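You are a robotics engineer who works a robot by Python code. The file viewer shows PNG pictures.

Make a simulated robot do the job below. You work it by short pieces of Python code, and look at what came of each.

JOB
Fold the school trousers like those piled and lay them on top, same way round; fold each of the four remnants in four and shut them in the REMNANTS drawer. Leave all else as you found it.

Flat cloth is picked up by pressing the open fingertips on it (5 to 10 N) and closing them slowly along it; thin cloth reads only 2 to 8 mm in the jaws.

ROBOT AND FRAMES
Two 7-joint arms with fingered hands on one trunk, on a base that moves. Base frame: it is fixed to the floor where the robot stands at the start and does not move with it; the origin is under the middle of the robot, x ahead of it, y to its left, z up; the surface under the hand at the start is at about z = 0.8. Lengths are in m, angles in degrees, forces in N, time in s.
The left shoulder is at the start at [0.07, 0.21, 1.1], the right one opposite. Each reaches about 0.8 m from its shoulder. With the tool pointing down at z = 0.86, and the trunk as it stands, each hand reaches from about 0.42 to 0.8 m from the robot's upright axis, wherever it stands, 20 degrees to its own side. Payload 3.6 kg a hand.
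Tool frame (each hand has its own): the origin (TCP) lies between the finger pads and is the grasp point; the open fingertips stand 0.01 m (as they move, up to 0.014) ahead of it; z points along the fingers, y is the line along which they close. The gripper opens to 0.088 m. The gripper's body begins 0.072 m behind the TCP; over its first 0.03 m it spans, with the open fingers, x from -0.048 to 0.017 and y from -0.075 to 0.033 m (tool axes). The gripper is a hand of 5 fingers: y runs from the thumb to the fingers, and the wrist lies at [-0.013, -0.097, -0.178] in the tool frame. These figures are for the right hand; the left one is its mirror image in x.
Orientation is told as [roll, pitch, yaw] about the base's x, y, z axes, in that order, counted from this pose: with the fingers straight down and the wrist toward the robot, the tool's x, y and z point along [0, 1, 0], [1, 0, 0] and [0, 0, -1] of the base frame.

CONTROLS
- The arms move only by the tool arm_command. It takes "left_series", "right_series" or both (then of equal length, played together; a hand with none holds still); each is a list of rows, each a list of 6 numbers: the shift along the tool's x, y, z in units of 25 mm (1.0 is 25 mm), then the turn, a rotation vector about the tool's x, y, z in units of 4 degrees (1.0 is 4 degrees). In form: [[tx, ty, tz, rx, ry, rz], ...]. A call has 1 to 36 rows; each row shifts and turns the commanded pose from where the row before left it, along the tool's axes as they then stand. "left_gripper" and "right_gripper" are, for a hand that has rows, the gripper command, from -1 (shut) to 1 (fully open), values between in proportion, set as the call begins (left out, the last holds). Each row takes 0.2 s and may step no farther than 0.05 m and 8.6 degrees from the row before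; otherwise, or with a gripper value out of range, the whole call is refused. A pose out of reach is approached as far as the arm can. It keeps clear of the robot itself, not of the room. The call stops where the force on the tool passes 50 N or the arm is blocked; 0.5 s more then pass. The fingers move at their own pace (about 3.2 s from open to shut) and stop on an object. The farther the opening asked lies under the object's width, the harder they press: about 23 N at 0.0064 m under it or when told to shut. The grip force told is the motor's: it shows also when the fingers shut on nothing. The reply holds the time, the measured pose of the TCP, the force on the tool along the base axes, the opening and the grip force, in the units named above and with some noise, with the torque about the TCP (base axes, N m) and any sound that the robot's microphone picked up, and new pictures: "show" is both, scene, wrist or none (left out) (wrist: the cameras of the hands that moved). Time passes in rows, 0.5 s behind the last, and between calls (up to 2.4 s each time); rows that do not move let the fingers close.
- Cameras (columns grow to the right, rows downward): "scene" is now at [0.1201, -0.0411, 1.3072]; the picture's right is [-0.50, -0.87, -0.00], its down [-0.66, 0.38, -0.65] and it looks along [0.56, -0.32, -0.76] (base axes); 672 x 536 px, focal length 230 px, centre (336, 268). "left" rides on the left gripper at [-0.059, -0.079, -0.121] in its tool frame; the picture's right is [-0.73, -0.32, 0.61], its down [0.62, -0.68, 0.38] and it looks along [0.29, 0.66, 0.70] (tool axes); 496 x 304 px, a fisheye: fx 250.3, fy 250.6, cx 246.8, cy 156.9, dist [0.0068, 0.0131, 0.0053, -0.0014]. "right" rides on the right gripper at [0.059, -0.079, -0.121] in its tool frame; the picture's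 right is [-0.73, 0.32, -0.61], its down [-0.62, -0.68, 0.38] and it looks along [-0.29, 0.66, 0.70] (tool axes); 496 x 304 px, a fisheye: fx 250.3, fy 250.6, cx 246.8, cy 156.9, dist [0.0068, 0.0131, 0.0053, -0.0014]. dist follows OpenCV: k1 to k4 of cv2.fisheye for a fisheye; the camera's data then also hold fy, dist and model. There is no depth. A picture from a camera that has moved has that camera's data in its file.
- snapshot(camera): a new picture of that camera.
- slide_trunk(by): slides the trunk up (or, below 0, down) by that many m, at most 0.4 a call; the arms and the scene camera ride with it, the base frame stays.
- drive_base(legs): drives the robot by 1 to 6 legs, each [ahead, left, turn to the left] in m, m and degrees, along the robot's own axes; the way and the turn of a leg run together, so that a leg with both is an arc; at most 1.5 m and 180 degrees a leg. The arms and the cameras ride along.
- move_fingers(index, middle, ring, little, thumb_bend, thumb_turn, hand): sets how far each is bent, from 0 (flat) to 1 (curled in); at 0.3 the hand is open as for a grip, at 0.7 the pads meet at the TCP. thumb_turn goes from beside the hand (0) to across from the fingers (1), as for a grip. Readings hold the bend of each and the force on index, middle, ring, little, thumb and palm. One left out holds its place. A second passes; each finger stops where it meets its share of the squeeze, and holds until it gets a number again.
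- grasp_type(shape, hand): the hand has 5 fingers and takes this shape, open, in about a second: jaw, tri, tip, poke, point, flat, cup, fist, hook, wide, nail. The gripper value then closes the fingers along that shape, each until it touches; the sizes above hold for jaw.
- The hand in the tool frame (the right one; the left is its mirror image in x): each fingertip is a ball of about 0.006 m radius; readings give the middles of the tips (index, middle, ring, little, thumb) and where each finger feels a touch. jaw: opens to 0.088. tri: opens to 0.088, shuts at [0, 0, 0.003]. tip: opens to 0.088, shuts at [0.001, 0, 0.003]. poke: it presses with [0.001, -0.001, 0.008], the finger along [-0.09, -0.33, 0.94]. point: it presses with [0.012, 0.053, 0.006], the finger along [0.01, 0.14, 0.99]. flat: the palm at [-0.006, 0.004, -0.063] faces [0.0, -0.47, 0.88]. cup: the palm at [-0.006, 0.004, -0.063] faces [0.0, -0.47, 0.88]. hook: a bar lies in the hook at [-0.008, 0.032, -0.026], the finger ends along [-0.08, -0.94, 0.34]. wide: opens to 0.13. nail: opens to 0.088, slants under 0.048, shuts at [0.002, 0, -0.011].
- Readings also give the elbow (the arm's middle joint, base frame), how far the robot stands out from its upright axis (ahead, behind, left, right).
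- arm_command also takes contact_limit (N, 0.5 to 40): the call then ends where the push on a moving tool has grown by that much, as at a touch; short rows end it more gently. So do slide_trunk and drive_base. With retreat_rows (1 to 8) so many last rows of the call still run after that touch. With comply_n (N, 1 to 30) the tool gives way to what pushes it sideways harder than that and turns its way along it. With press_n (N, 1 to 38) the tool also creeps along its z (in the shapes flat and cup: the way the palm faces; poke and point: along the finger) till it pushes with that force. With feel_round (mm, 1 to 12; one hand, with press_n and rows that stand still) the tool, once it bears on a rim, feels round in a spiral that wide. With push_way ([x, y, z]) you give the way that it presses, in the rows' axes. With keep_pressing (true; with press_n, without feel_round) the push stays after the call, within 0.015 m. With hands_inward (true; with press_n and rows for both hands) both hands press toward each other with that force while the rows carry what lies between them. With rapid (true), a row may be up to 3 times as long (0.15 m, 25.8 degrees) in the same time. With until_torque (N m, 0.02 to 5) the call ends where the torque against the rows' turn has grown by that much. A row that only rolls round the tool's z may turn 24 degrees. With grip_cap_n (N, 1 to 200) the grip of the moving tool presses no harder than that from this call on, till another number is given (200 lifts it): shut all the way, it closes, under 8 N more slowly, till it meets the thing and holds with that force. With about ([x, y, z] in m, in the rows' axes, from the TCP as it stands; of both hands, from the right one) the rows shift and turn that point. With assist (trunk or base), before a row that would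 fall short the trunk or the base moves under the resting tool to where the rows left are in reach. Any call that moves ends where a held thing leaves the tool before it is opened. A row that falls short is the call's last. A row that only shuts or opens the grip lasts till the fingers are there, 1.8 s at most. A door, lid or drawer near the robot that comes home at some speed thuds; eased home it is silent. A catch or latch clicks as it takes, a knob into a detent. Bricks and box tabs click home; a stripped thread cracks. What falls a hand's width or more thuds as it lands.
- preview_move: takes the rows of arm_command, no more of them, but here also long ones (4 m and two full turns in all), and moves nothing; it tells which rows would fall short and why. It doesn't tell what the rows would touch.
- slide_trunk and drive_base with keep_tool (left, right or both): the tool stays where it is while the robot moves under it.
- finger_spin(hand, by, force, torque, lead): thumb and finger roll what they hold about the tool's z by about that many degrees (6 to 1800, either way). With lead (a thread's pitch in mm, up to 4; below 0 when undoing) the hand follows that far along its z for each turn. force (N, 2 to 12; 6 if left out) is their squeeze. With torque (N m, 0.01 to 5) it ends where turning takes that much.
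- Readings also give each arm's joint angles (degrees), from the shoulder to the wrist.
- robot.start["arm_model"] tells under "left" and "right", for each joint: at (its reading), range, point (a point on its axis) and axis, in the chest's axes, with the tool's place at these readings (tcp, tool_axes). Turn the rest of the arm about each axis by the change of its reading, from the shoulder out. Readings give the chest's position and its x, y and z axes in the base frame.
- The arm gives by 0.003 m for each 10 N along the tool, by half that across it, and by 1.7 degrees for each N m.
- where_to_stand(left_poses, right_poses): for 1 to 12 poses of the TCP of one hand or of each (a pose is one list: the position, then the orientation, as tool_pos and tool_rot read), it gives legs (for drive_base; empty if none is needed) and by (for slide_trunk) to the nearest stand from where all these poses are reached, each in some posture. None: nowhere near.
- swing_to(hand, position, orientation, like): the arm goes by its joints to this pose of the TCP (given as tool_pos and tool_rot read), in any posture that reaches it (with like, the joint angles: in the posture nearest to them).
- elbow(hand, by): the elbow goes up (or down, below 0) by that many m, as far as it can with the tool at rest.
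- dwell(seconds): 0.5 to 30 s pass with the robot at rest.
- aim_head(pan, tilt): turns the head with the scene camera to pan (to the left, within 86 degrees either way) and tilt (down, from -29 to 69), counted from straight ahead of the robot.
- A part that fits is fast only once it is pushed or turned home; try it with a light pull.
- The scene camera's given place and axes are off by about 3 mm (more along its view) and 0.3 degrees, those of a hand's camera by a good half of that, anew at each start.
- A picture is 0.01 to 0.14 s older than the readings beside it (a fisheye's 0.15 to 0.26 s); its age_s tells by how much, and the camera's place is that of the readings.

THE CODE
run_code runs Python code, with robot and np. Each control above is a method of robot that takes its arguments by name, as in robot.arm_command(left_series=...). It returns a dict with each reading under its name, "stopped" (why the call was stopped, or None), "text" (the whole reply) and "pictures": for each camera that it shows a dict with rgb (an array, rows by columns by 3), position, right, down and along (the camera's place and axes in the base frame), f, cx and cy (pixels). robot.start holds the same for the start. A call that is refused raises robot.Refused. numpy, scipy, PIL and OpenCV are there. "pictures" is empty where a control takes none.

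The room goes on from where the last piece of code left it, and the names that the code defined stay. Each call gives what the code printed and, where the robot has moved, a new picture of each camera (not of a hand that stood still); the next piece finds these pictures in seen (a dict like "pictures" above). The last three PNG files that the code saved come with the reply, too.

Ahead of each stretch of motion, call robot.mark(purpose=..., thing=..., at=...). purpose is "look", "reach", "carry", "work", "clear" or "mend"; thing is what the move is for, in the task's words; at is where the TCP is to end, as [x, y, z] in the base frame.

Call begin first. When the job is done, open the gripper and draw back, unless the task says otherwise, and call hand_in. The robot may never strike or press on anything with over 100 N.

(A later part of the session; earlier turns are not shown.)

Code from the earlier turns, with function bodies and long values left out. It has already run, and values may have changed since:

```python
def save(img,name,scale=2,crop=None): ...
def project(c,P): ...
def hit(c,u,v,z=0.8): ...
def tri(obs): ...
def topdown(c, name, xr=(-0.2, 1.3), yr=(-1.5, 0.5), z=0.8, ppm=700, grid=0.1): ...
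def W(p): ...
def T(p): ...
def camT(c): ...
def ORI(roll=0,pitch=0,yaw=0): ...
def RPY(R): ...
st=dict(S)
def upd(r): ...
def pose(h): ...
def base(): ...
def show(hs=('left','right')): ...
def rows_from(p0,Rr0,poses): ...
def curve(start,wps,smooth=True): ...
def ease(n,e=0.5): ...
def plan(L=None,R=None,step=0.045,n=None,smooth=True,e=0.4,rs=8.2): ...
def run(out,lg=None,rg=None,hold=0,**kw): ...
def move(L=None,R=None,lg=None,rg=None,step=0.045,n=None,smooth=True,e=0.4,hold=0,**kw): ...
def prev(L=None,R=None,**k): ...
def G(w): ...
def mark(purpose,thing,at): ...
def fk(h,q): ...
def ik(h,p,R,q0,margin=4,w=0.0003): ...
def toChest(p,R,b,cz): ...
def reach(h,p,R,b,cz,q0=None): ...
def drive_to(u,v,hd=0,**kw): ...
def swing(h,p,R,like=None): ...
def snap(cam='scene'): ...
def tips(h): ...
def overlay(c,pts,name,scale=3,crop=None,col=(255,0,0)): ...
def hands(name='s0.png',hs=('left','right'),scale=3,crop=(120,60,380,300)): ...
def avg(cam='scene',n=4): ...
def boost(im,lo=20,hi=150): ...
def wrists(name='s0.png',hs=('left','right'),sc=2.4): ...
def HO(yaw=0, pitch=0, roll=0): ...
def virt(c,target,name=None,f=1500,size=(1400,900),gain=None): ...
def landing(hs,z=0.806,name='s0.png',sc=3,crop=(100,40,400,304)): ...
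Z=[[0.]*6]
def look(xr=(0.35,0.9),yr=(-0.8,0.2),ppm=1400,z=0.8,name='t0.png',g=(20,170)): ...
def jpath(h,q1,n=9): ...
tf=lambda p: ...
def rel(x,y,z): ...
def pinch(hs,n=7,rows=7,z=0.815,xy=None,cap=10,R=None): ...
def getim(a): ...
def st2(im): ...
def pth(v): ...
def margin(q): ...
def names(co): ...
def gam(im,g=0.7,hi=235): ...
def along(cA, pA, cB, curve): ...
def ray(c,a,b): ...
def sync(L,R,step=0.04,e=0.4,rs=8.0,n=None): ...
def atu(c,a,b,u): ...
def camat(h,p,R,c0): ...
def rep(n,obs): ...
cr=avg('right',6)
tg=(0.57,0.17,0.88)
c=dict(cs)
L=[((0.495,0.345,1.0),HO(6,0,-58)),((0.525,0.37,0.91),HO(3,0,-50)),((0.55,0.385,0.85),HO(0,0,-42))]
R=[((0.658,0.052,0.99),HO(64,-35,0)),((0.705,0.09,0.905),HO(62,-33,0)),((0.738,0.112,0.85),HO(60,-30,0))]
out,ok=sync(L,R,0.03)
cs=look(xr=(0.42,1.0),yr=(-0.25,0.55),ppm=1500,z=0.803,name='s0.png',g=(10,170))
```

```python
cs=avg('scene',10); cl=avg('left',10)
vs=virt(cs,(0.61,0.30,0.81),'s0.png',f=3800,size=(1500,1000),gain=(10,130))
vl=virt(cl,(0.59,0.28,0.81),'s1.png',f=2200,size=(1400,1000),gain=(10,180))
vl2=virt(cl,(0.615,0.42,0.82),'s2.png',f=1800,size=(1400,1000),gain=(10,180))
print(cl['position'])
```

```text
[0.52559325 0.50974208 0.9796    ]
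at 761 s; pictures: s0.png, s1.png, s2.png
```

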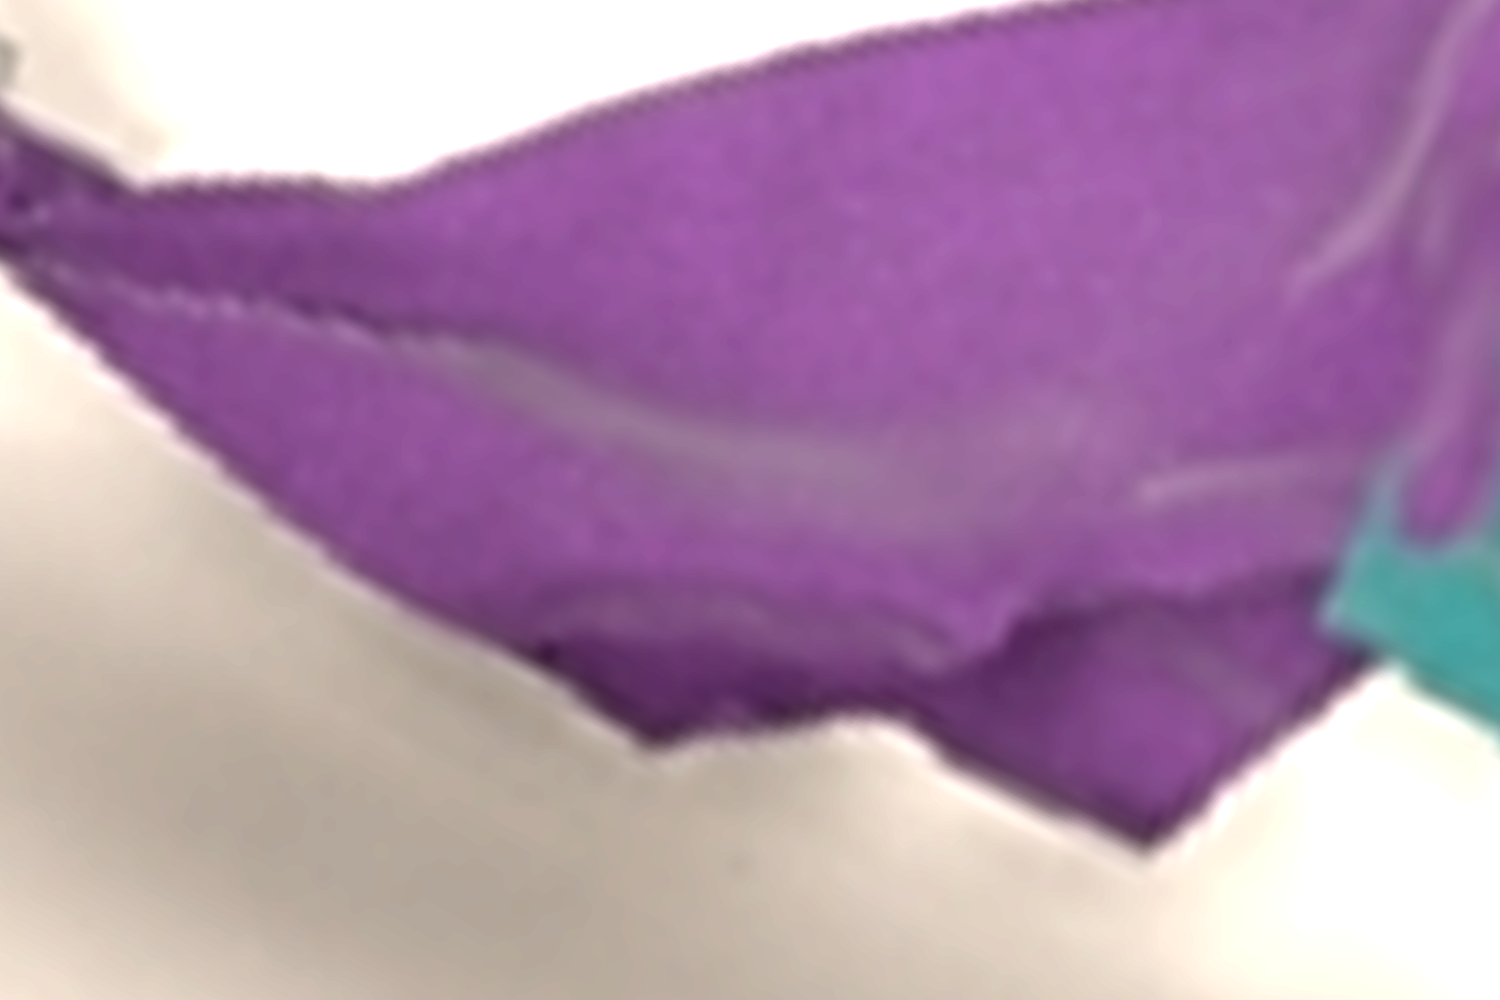

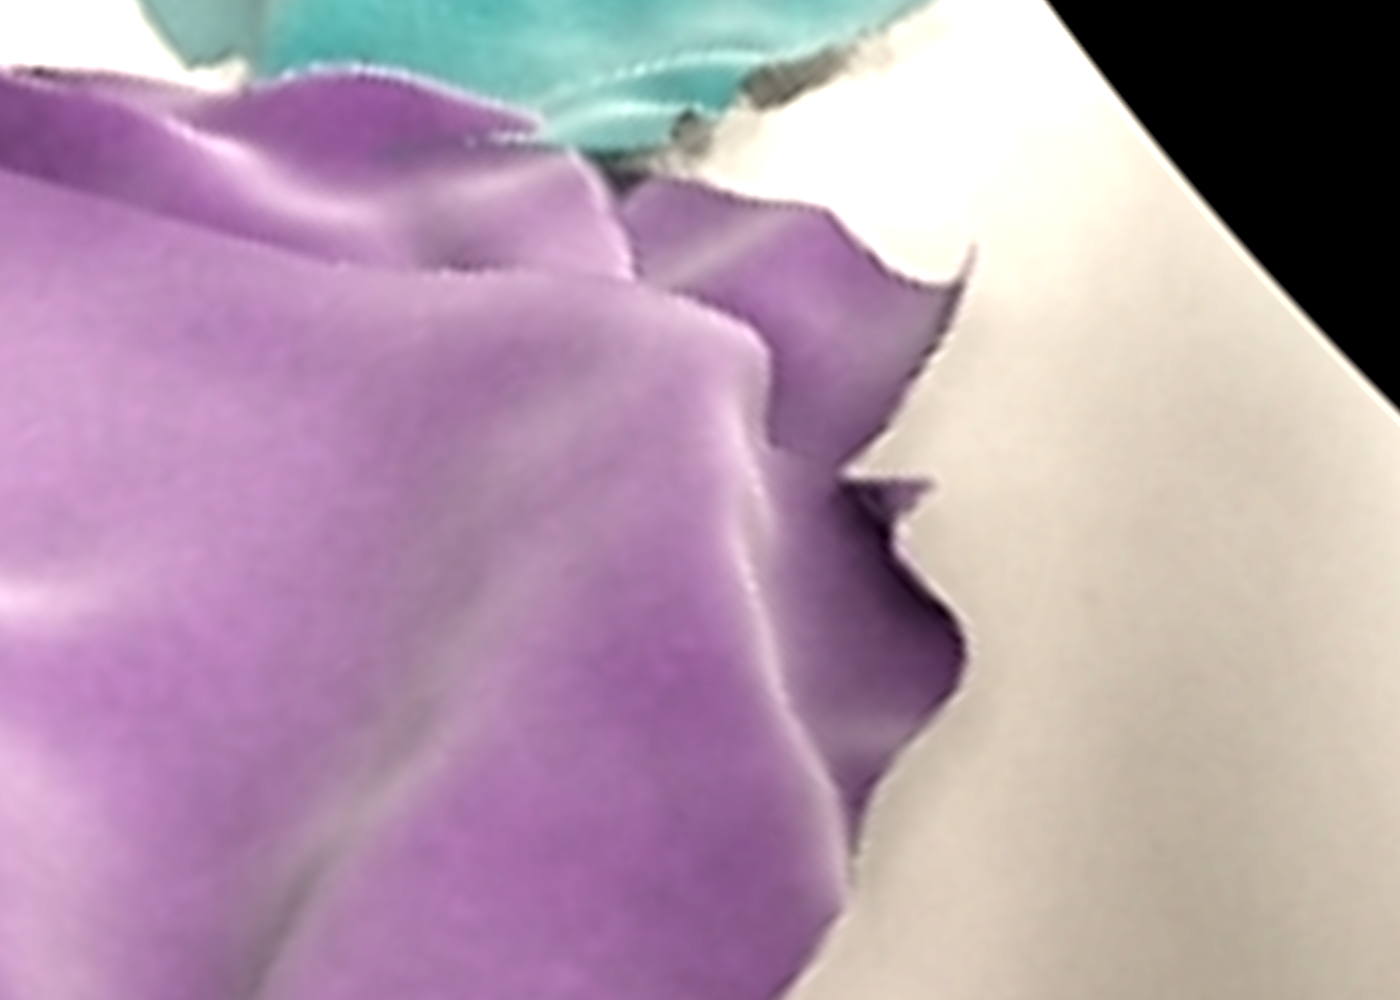

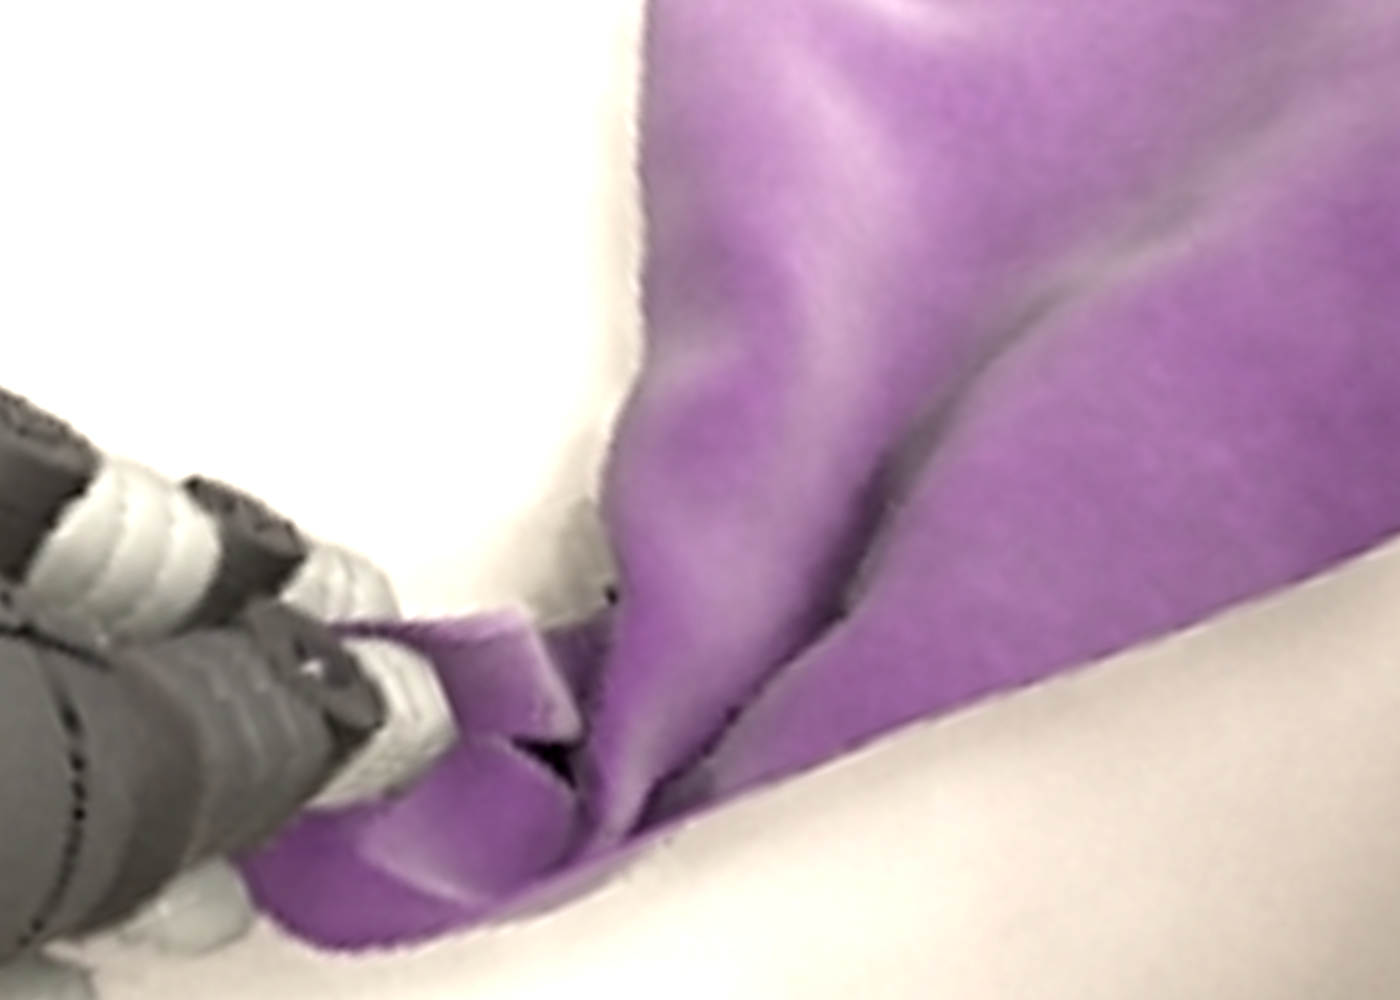

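```python
Bp=pose('left')[0]; Dp=pose('right')[0]
cv=[(400,600),(545,670),(655,750),(730,730),(870,715),(950,760),(1145,855),(1380,660)]
for q in [(790,995),(845,910),(860,840),(890,760),(965,660),(935,605),(895,545),(935,485),(842,475),(900,400),(975,245),(830,208)]:
    b=along(vl,q,vs,cv); print(q,b[0],b[1],b[2],'table',hit(vl,*q,0.803).round(3))
cv2_=[(500,620),(560,600),(700,580),(850,610),(940,665),(1000,640),(1030,610),(1130,590)]
for q in [(835,800),(785,710),(740,540),(770,440),(768,350),(700,305),(635,278)]:
    b=along(vl,q,vs,cv2_); print('p',q,b[0],b[1],b[2])
c=dict(cl); c['rgb']=boost(cl['rgb'],10,180); topdown(c,'s0.png',xr=(0.5,0.75),yr=(0.13,0.48),ppm=3600,z=0.812,grid=0.05)
c=dict(cs); c['rgb']=boost(cs['rgb'],10,130); topdown(c,'s1.png',xr=(0.5,0.75),yr=(0.13,0.48),ppm=3600,z=0.812,grid=0.05);
```

```text
(790, 995) 42.9 [0.5618 0.3546 0.8047] [400. 600.] table [0.559 0.355 0.803]
(845, 910) 45.1 [0.5571 0.3514 0.8154] [400. 600.] table [0.556 0.341 0.803]
(860, 840) 27.0 [0.5553 0.3491 0.8227] [400. 600.] table [0.557 0.33  0.803]
(890, 760) 14.8 [0.5525 0.3464 0.8313] [400. 600.] table [0.557 0.316 0.803]
(965, 660) 24.3 [0.5469 0.3429 0.8431] [400. 600.] table [0.551 0.295 0.803]
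(935, 605) 0.2 [0.5521 0.3195 0.8302] [527. 661.] table [0.557 0.285 0.803]
(895, 545) 0.6 [0.563  0.2833 0.8104] [730. 730.] table [0.565 0.274 0.803]
(935, 485) 0.6 [0.5586 0.282  0.8197] [727. 731.] table [0.562 0.258 0.803]
(842, 475) 0.4 [0.5734 0.2673 0.8087] [829. 719.] table [0.575 0.259 0.803]
(900, 400) 1.4 [0.5663 0.267  0.8219] [818. 721.] table [0.571 0.238 0.803]
(975, 245) 0.1 [0.5588 0.2606 0.8428] [835. 719.] table [0.568 0.188 0.803]
(830, 208) 0.4 [0.5922 0.1927 0.8088] [1233.  782.] table [0.595 0.182 0.803]
p (835, 800) 42.0 [0.5623 0.3328 0.8126] [500. 620.]
p (785, 710) 0.7 [0.5669 0.3272 0.8179] [528. 611.]
p (740, 540) 0.1 [0.5776 0.3068 0.8249] [648. 588.]
p (770, 440) 0.4 [0.5759 0.2998 0.835 ] [677. 583.]
p (768, 350) 0.6 [0.5806 0.2819 0.836 ] [775. 595.]
p (700, 305) 0.7 [0.6006 0.2421 0.8169] [1009.  631.]
p (635, 278) 0.2 [0.6135 0.2325 0.8142] [1080.  600.]
at 761 s; pictures: s0.png, s1.png
```

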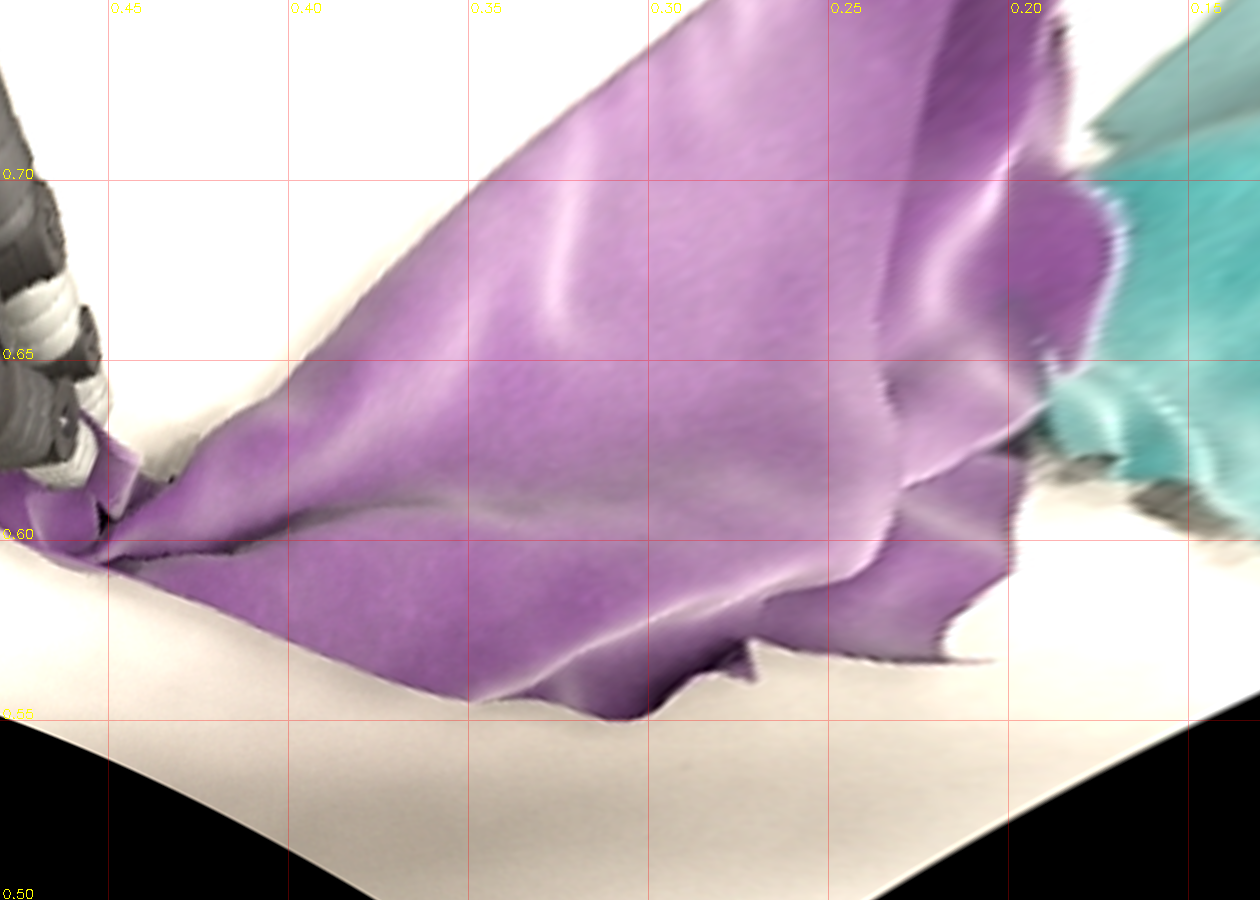

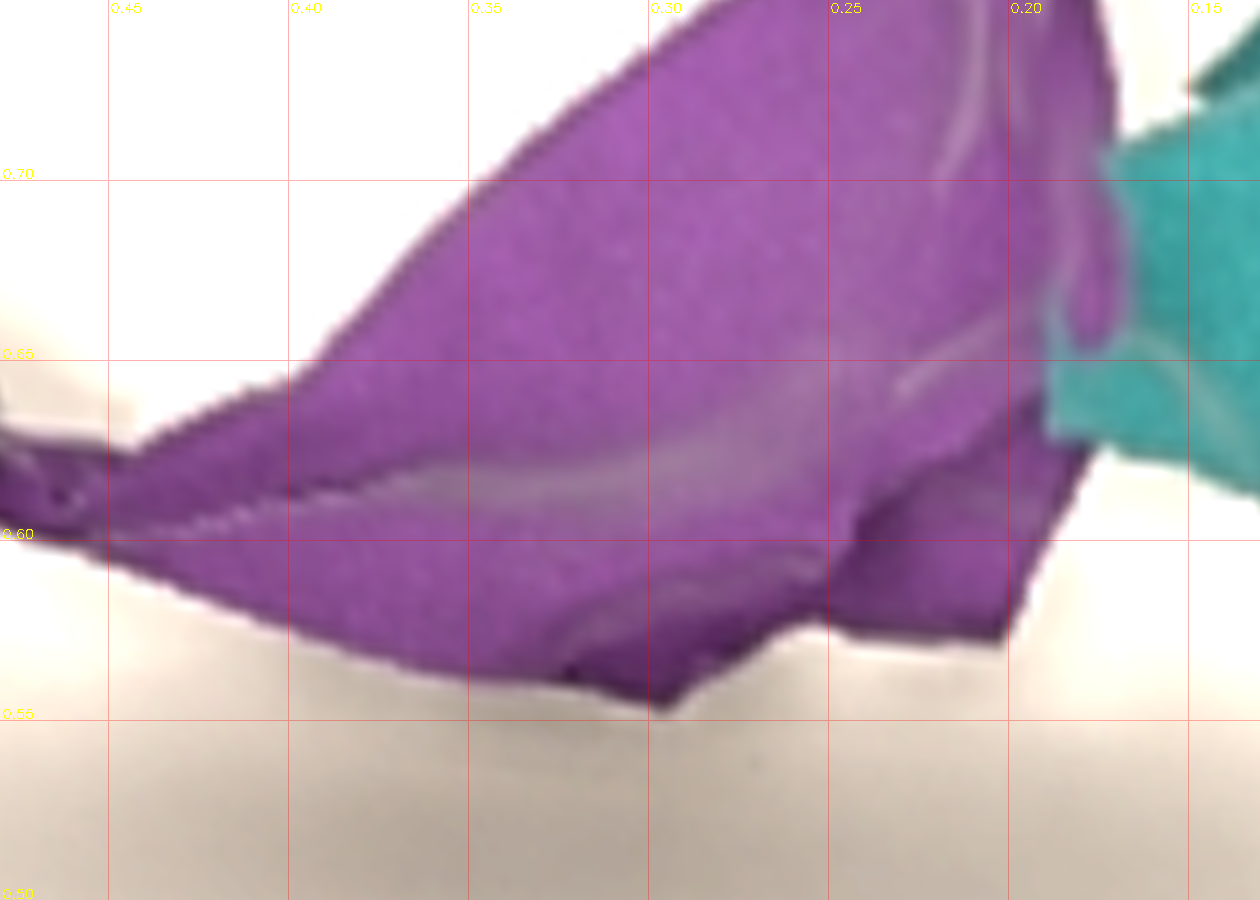

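```python
Rc=HO(20,-2,0)
L1=[((0.603,0.482,0.832),HO(0,0,-38))]
R1=[((0.80,0.198,0.826),HO(60,-28,0))]
out,ok=sync(L1,R1,0.015)
r=prev(L=L1+[((0.595,0.50,0.875),HO(3,0,-30)),((0.57,0.40,0.895),HO(12,-2,-12)),((0.558,0.292,0.86),Rc),((0.558,0.292,0.811),Rc)],step=0.035)
```

```text
2 rows; dist [0.338 0.346] every row is in reach
15 rows: every row is in reach
left fingertips at the last pose, as now bent (base frame): [[0.63, 0.071, 0.807], [0.626, 0.085, 0.807], [0.626, 0.098, 0.811], [0.626, 0.11, 0.821], [0.622, 0.075, 0.807]]
at 761 s; pictures: scene
```

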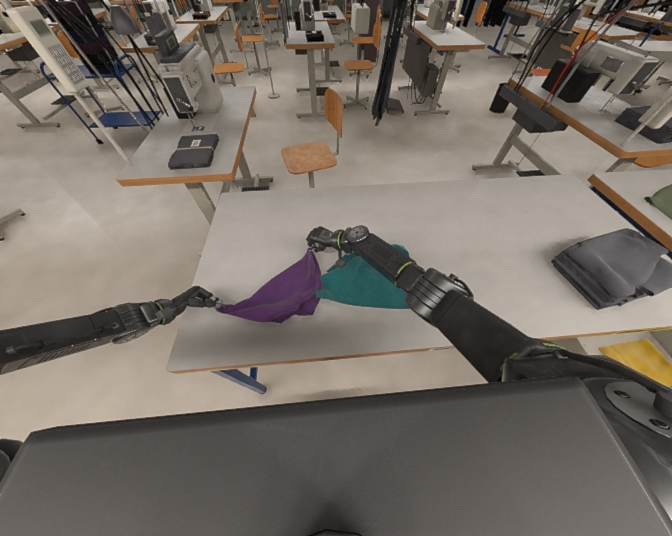

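```python
mark('carry','purple remnant',L1[0][0])
run(out)
mark('clear','purple remnant',(0.595,0.515,0.88))
upd(robot.arm_command(left_series=Z*3,left_gripper=G(0.034)))
move(L=[((0.602,0.50,0.85),HO(0,0,-36)),((0.59,0.505,0.885),HO(4,0,-26))],step=0.025)
show()
cs=look(xr=(0.45,0.9),yr=(0.1,0.6),ppm=2400,z=0.805,name='s0.png',g=(10,150))
wrists('s1.png',hs=('left',))
```

```text
t 764.7 stopped None base [ 0.16   0.16  -0.051] chest z 1.2619
  left [0.5899 0.5044 0.8853] [-26.   -0.3   4.3] F [-0.2  2.1 -0.6] open 0.0347 grip 0.1 ff [0.1, 0.1, 0.0, 0.1, 0.0, 0.1] q [87.2, 82.8, -131.4, 107.8, 28.1, -6.0, 87.6]
  right [0.8007 0.199  0.8255] [ -0.3 -28.   59.9] F [-1.2 -0.   0.2] open 0.0 grip 10.3 ff [0.1, 0.0, 0.1, 0.1, 0.0, 0.0] q [50.0, -1.9, -47.3, 20.4, 117.7, -37.3, -98.8]
at 765 s; pictures: scene, right, left, s0.png, s1.png
```

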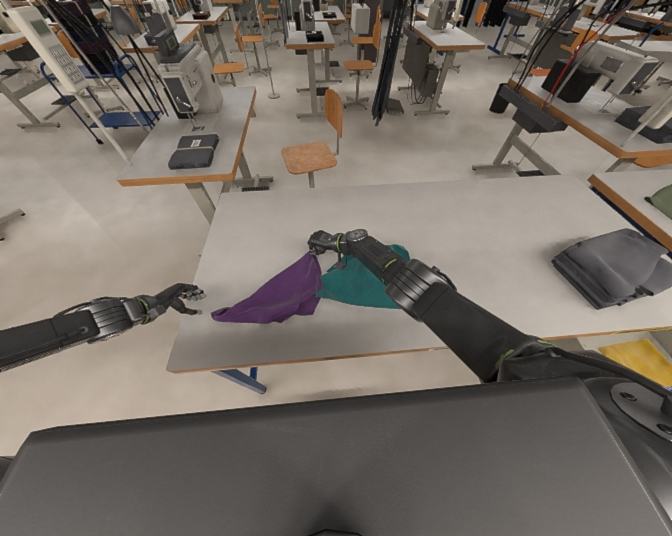

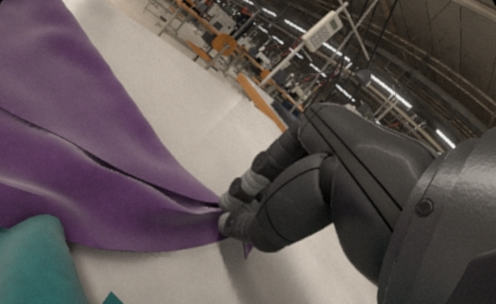

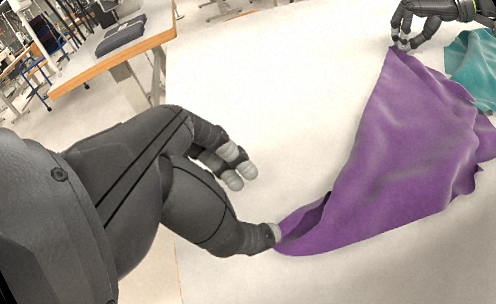

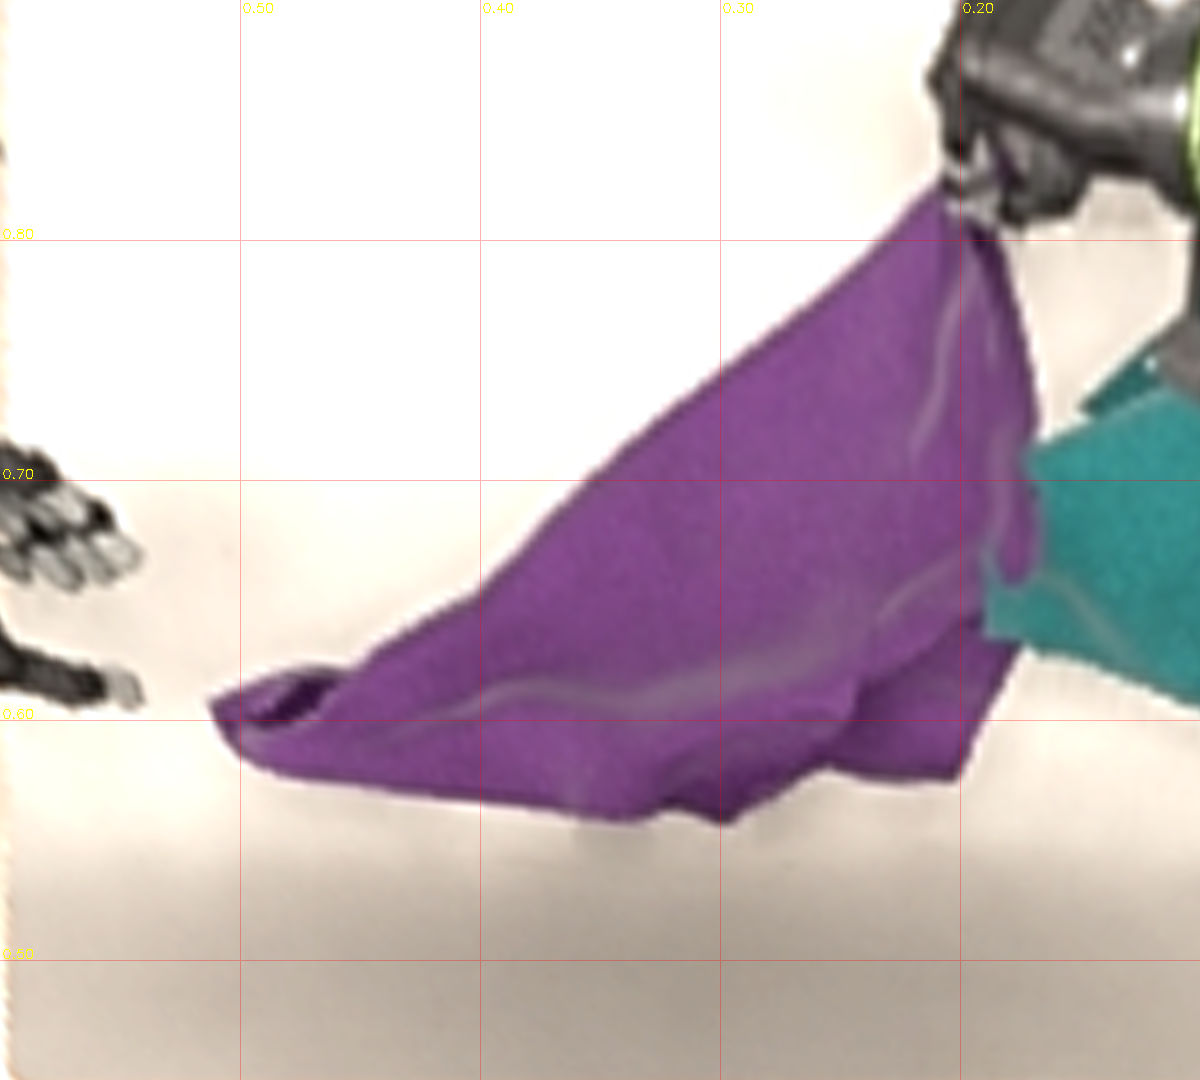

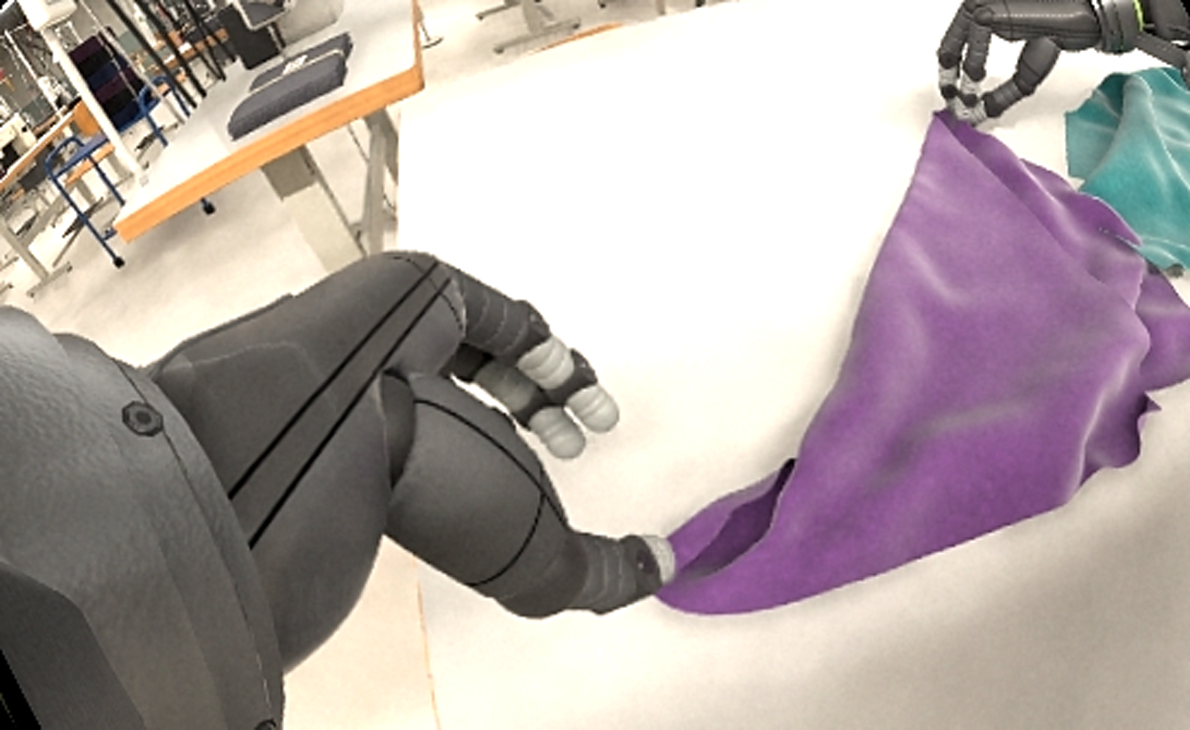

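```python
L=[((0.57,0.40,0.895),HO(12,-2,-12)),((0.555,0.292,0.862),Rc)]
r=prev(L=L,step=0.04)
if 'every row' in r['text']:
    mark('reach','purple remnant',(0.557,0.292,0.811))
    move(L=L,step=0.04,lg=G(0.028))
show()
cl=avg('left',8); cs=avg('scene',6)
vl=virt(cl,(0.565,0.29,0.81),None,f=2000,size=(1400,1000),gain=(10,190))
t=tips('left'); g=t.copy(); g[:,2]=0.806
overlay(vl,list(g),'s0.png',1); print(t.round(3),cl['position'])
vs=virt(cs,(0.57,0.29,0.81),'s1.png',f=3800,size=(1400,900),gain=(10,130))
```

```text
7 rows: every row is in reach
left fingertips at the last pose, as now bent (base frame): [[0.645, 0.07, 0.859], [0.646, 0.084, 0.859], [0.646, 0.099, 0.862], [0.648, 0.111, 0.872], [0.598, 0.076, 0.859]]
t 766.9 stopped None base [ 0.16   0.16  -0.051] chest z 1.2618
  left [0.5542 0.2918 0.861 ] [ 0.2 -2.1 19.9] F [-0.1  0.4  1.2] open 0.0277 grip 0.1 ff [0.0, 0.1, 0.0, 0.0, 0.0, 0.0] q [89.4, 22.1, -141.1, 124.0, 27.9, -81.3, 146.8]
  right [0.8011 0.1992 0.8252] [ -0.3 -28.   59.9] F [-0.5  0.2  0. ] open 0.0 grip 10.2 ff [0.1, 0.0, 0.1, 0.0, 0.0, 0.0] q [49.9, -1.8, -47.4, 20.8, 117.6, -37.1, -98.5]
[[0.575 0.294 0.859]
 [0.57  0.307 0.859]
 [0.566 0.321 0.862]
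 [0.563 0.333 0.872]
 [0.536 0.284 0.857]] [0.49601822 0.20752698 0.9793    ]
at 767 s; pictures: scene, left, s0.png, s1.png
```

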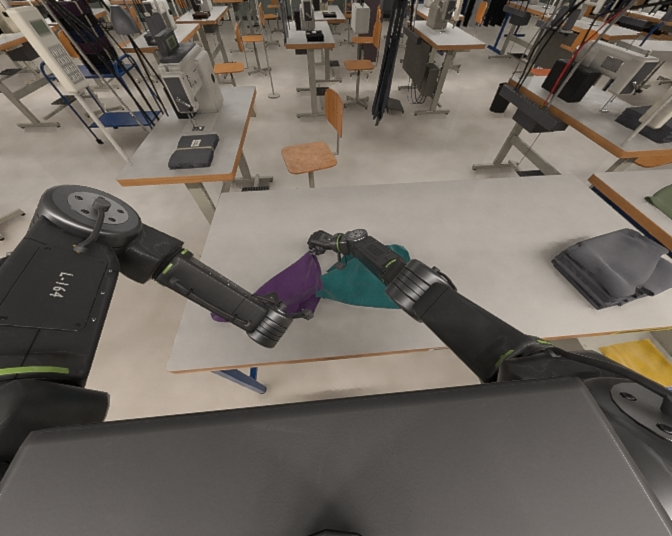

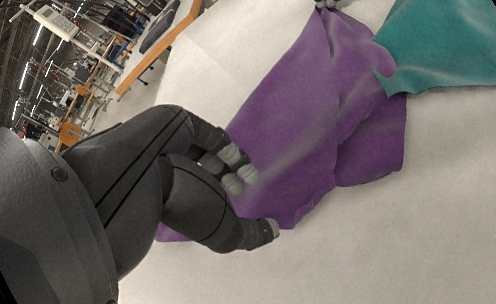

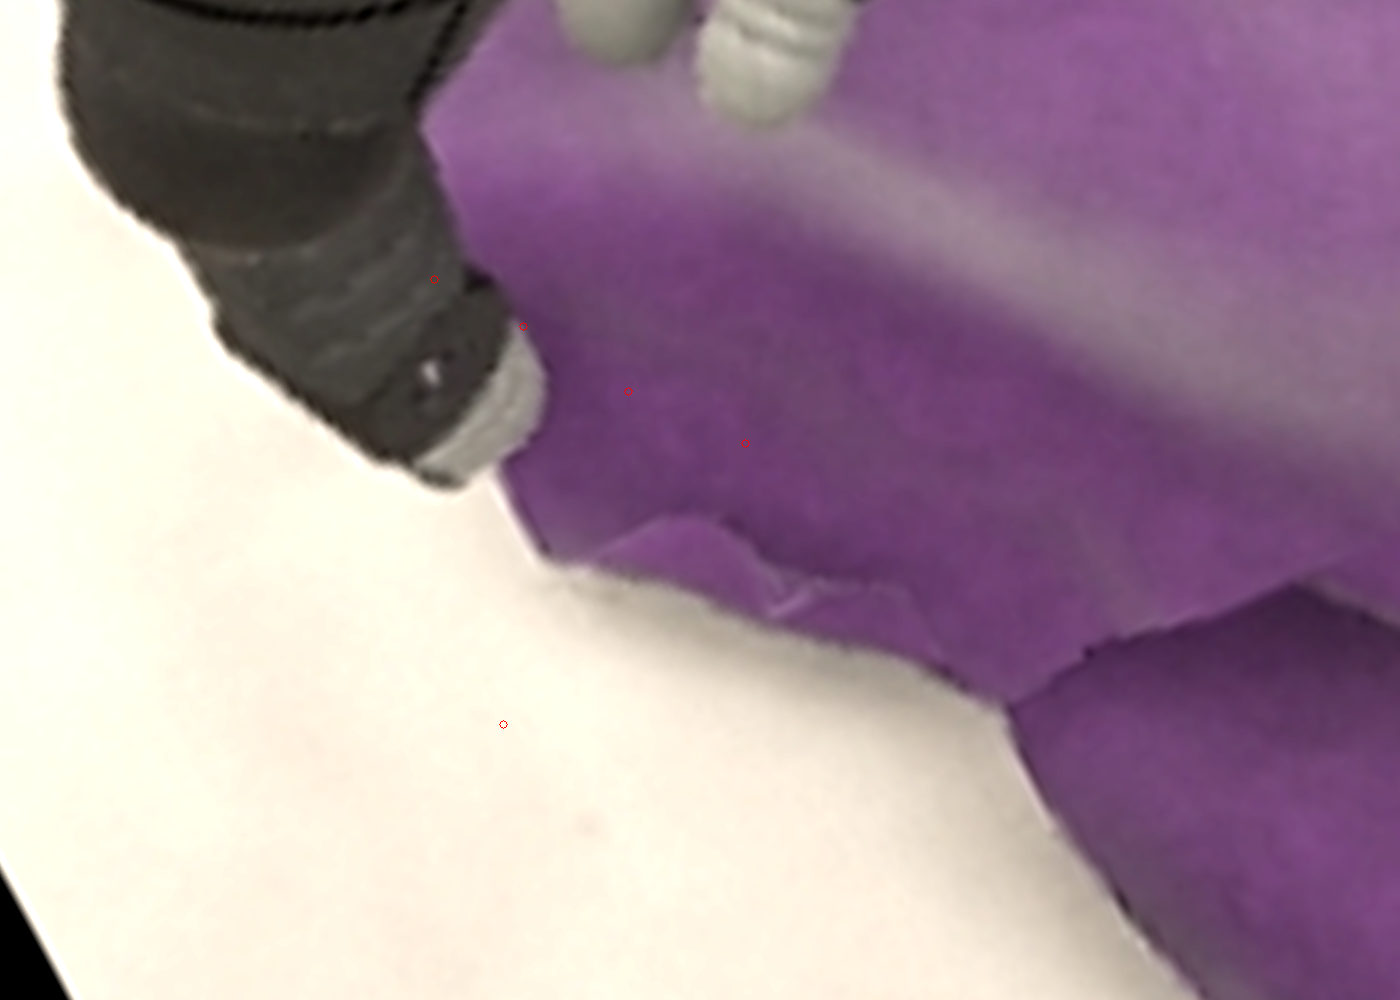

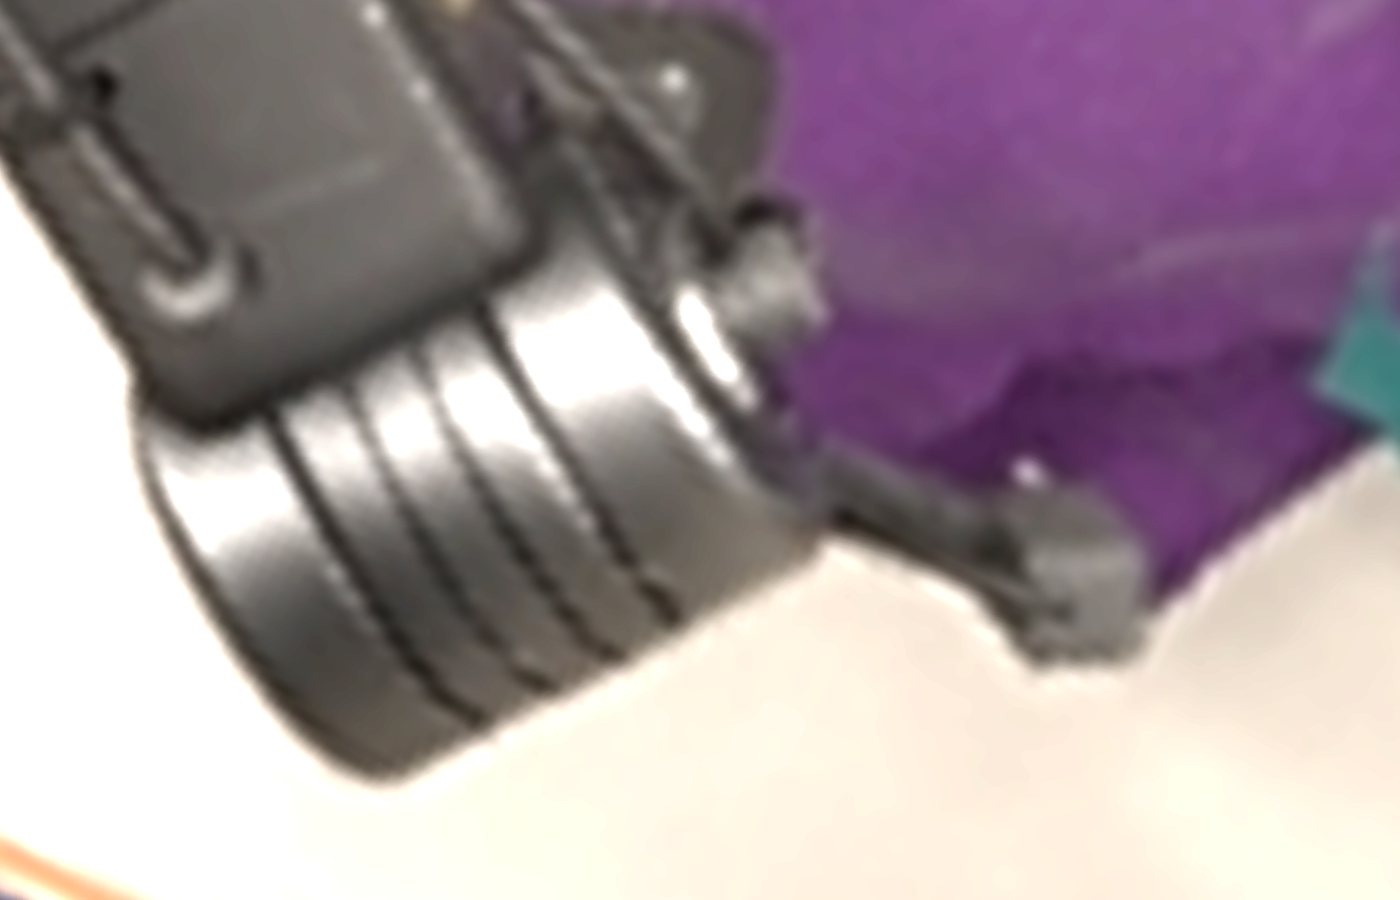

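```python
for q in [(545,560),(690,590),(780,615),(1005,705),(1200,1000)]: print(q,hit(vl,*q,0.806).round(3))
print(T(st['left_elbow']))
upd(robot.elbow(hand='left',by=-0.22))
show(['left']); print(T(st['left_elbow']))
```

```text
(545, 560) [0.55  0.296 0.806]
(690, 590) [0.559 0.284 0.806]
(780, 615) [0.564 0.277 0.806]
(1005, 705) [0.574 0.255 0.806]
(1200, 1000) [0.567 0.223 0.806]
[0.51890578 0.46942177 1.236     ]
t 767.3 stopped None base [ 0.16   0.16  -0.051] chest z 1.2618
  left [0.5544 0.2915 0.8614] [ 0.2 -2.1 19.9] F [-0.3  0.2  1. ] open 0.0277 grip 0.1 ff [0.0, 0.1, 0.1, 0.0, 0.0, 0.1] q [89.5, 22.2, -141.1, 124.0, 28.0, -81.2, 146.7]
[0.51890578 0.46942177 1.237     ]
at 767 s; pictures: scene
```

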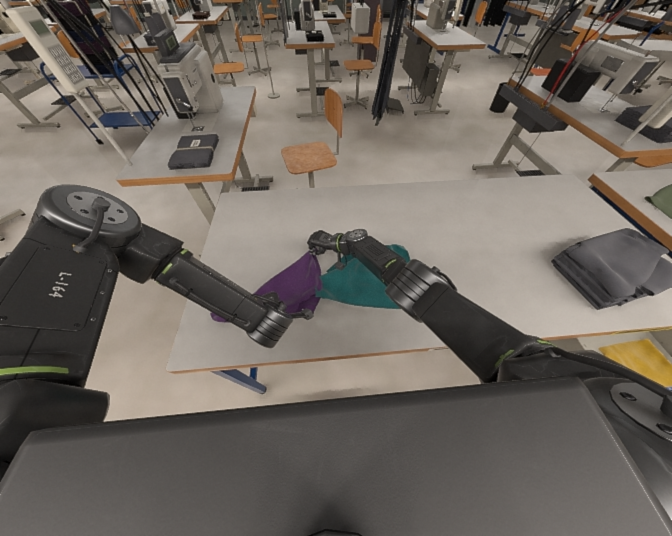

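```python
print(st['text'][:300])
c0=(0.556,0.287)
L=[((*c0,0.811),Rc),((0.56,0.29,0.86),Rc),((0.66,0.38,0.97),HO(10,-20,0)),((0.79,0.46,0.90),HO(0,-25,0))]
r=prev(L=L,step=0.045)
r=prev(L=L[:1],step=0.045)
for q0 in ([0,10,-20,100,-30,-60,40],st['left_joint angles']):
    for p,R in L: print(reach('left',p,R,base(),1.26,q0))
```

```text
time: 767.3
left_tool_pos: [0.6219, 0.0751, 0.8614]
left_tool_rot: [0.2, -2.1, -0.9]
left_force: [-0.2, 0.3, 1.0]
left_wrist_torque: [-0.01, 0.06, -0.01]
left_opening: 0.0277
left_grasp_force: 0.1
left_shape: jaw
left_bend: [0.58, 0.57, 0.57, 0.57, 0.58, 1.0]
left_finger forces: [0.0, 0.1, 0.1, 0.0,
14 rows: every row is in reach
left fingertips at the last pose, as now bent (base frame): [[0.919, 0.137, 0.905], [0.924, 0.15, 0.905], [0.929, 0.164, 0.908], [0.93, 0.176, 0.917], [0.887, 0.155, 0.888]]
2 rows: every row is in reach
left fingertips at the last pose, as now bent (base frame): [[0.642, 0.065, 0.809], [0.642, 0.079, 0.809], [0.643, 0.094, 0.812], [0.644, 0.106, 0.822], [0.602, 0.071, 0.807]]
(array([-13.,   3., -23., 115., -29., -73.,  43.]), np.float64(0.0), array([0.03, 0.21, 0.95]))
(array([-14.,  -6., -17., 122., -30., -77.,  30.]), np.float64(0.0), array([0.02, 0.17, 0.96]))
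(array([  2.,  18., -12., 127.,  -7., -73.,  29.]), np.float64(0.0), array([0.11, 0.3 , 0.97]))
(array([ 19.,  32., -19.,  86.,  14., -36.,  25.]), np.float64(0.0), array([0.18, 0.37, 1.02]))
(array([  83.,   19., -143.,  114.,   25.,  -77.,  149.]), np.float64(0.0014), array([0.36, 0.29, 1.2 ]))
(array([  92.,   20., -143.,  122.,   30.,  -77.,  148.]), np.float64(0.0027), array([0.36, 0.3 , 1.25]))
(array([ 105.,   46., -143.,  127.,    9.,  -71.,  126.]), np.float64(0.0), array([0.29, 0.42, 1.3 ]))
(array([  92.,   43., -143.,   86.,  -16.,  -37.,  139.]), np.float64(0.0), array([0.3 , 0.41, 1.24]))
at 767 s; pictures: scene
```

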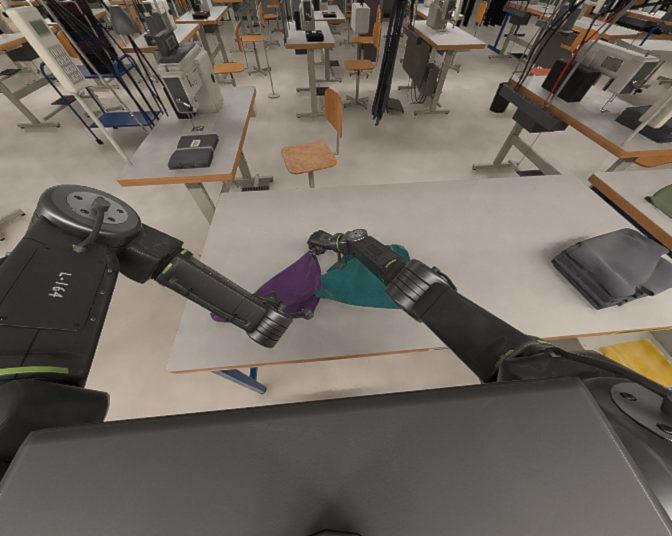

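```python
mark('reach','purple remnant',(*c0,0.811))
pinch(['left'],n=4,rows=6,xy={'left':c0},cap=11)
p,R=pose('left')
move(L=[(p+[0.004,0.003,0.045],HO(18,-5,0))],step=0.02)
show(['left']); print(st['left_fingertips'])
cl=avg('left',6)
vl=virt(cl,(0.575,0.28,0.83),'s0.png',f=1400,size=(1400,1000),gain=(10,190))
```

```text
shut left [0.5556 0.287  0.8105] [-0.1, 0.5, 3.6] 0.0 11.4 [[-0.0077, 0.0046, 0.004], [0.0094, -0.0035, 0.0032]] [-0.0004, -0.0028, 0.0027]
t 774.6 stopped None base [ 0.16   0.16  -0.051] chest z 1.2612
  left [0.5599 0.2899 0.8544] [-0.1 -4.7 17.8] F [-0.1  0.3  0.5] open 0.0 grip 10.8 ff [0.0, 0.0, 0.0, 0.1, 0.0, 0.0] q [90.0, 18.7, -144.8, 122.8, 25.1, -81.0, 150.1]
[[-0.0077, 0.0046, 0.004], [0.0094, -0.0035, 0.0032], [0.0231, -0.0025, -0.0007], [0.036, -0.001, -0.0107], [-0.0004, -0.0028, 0.0027]]
at 775 s; pictures: scene, left, s0.png
```

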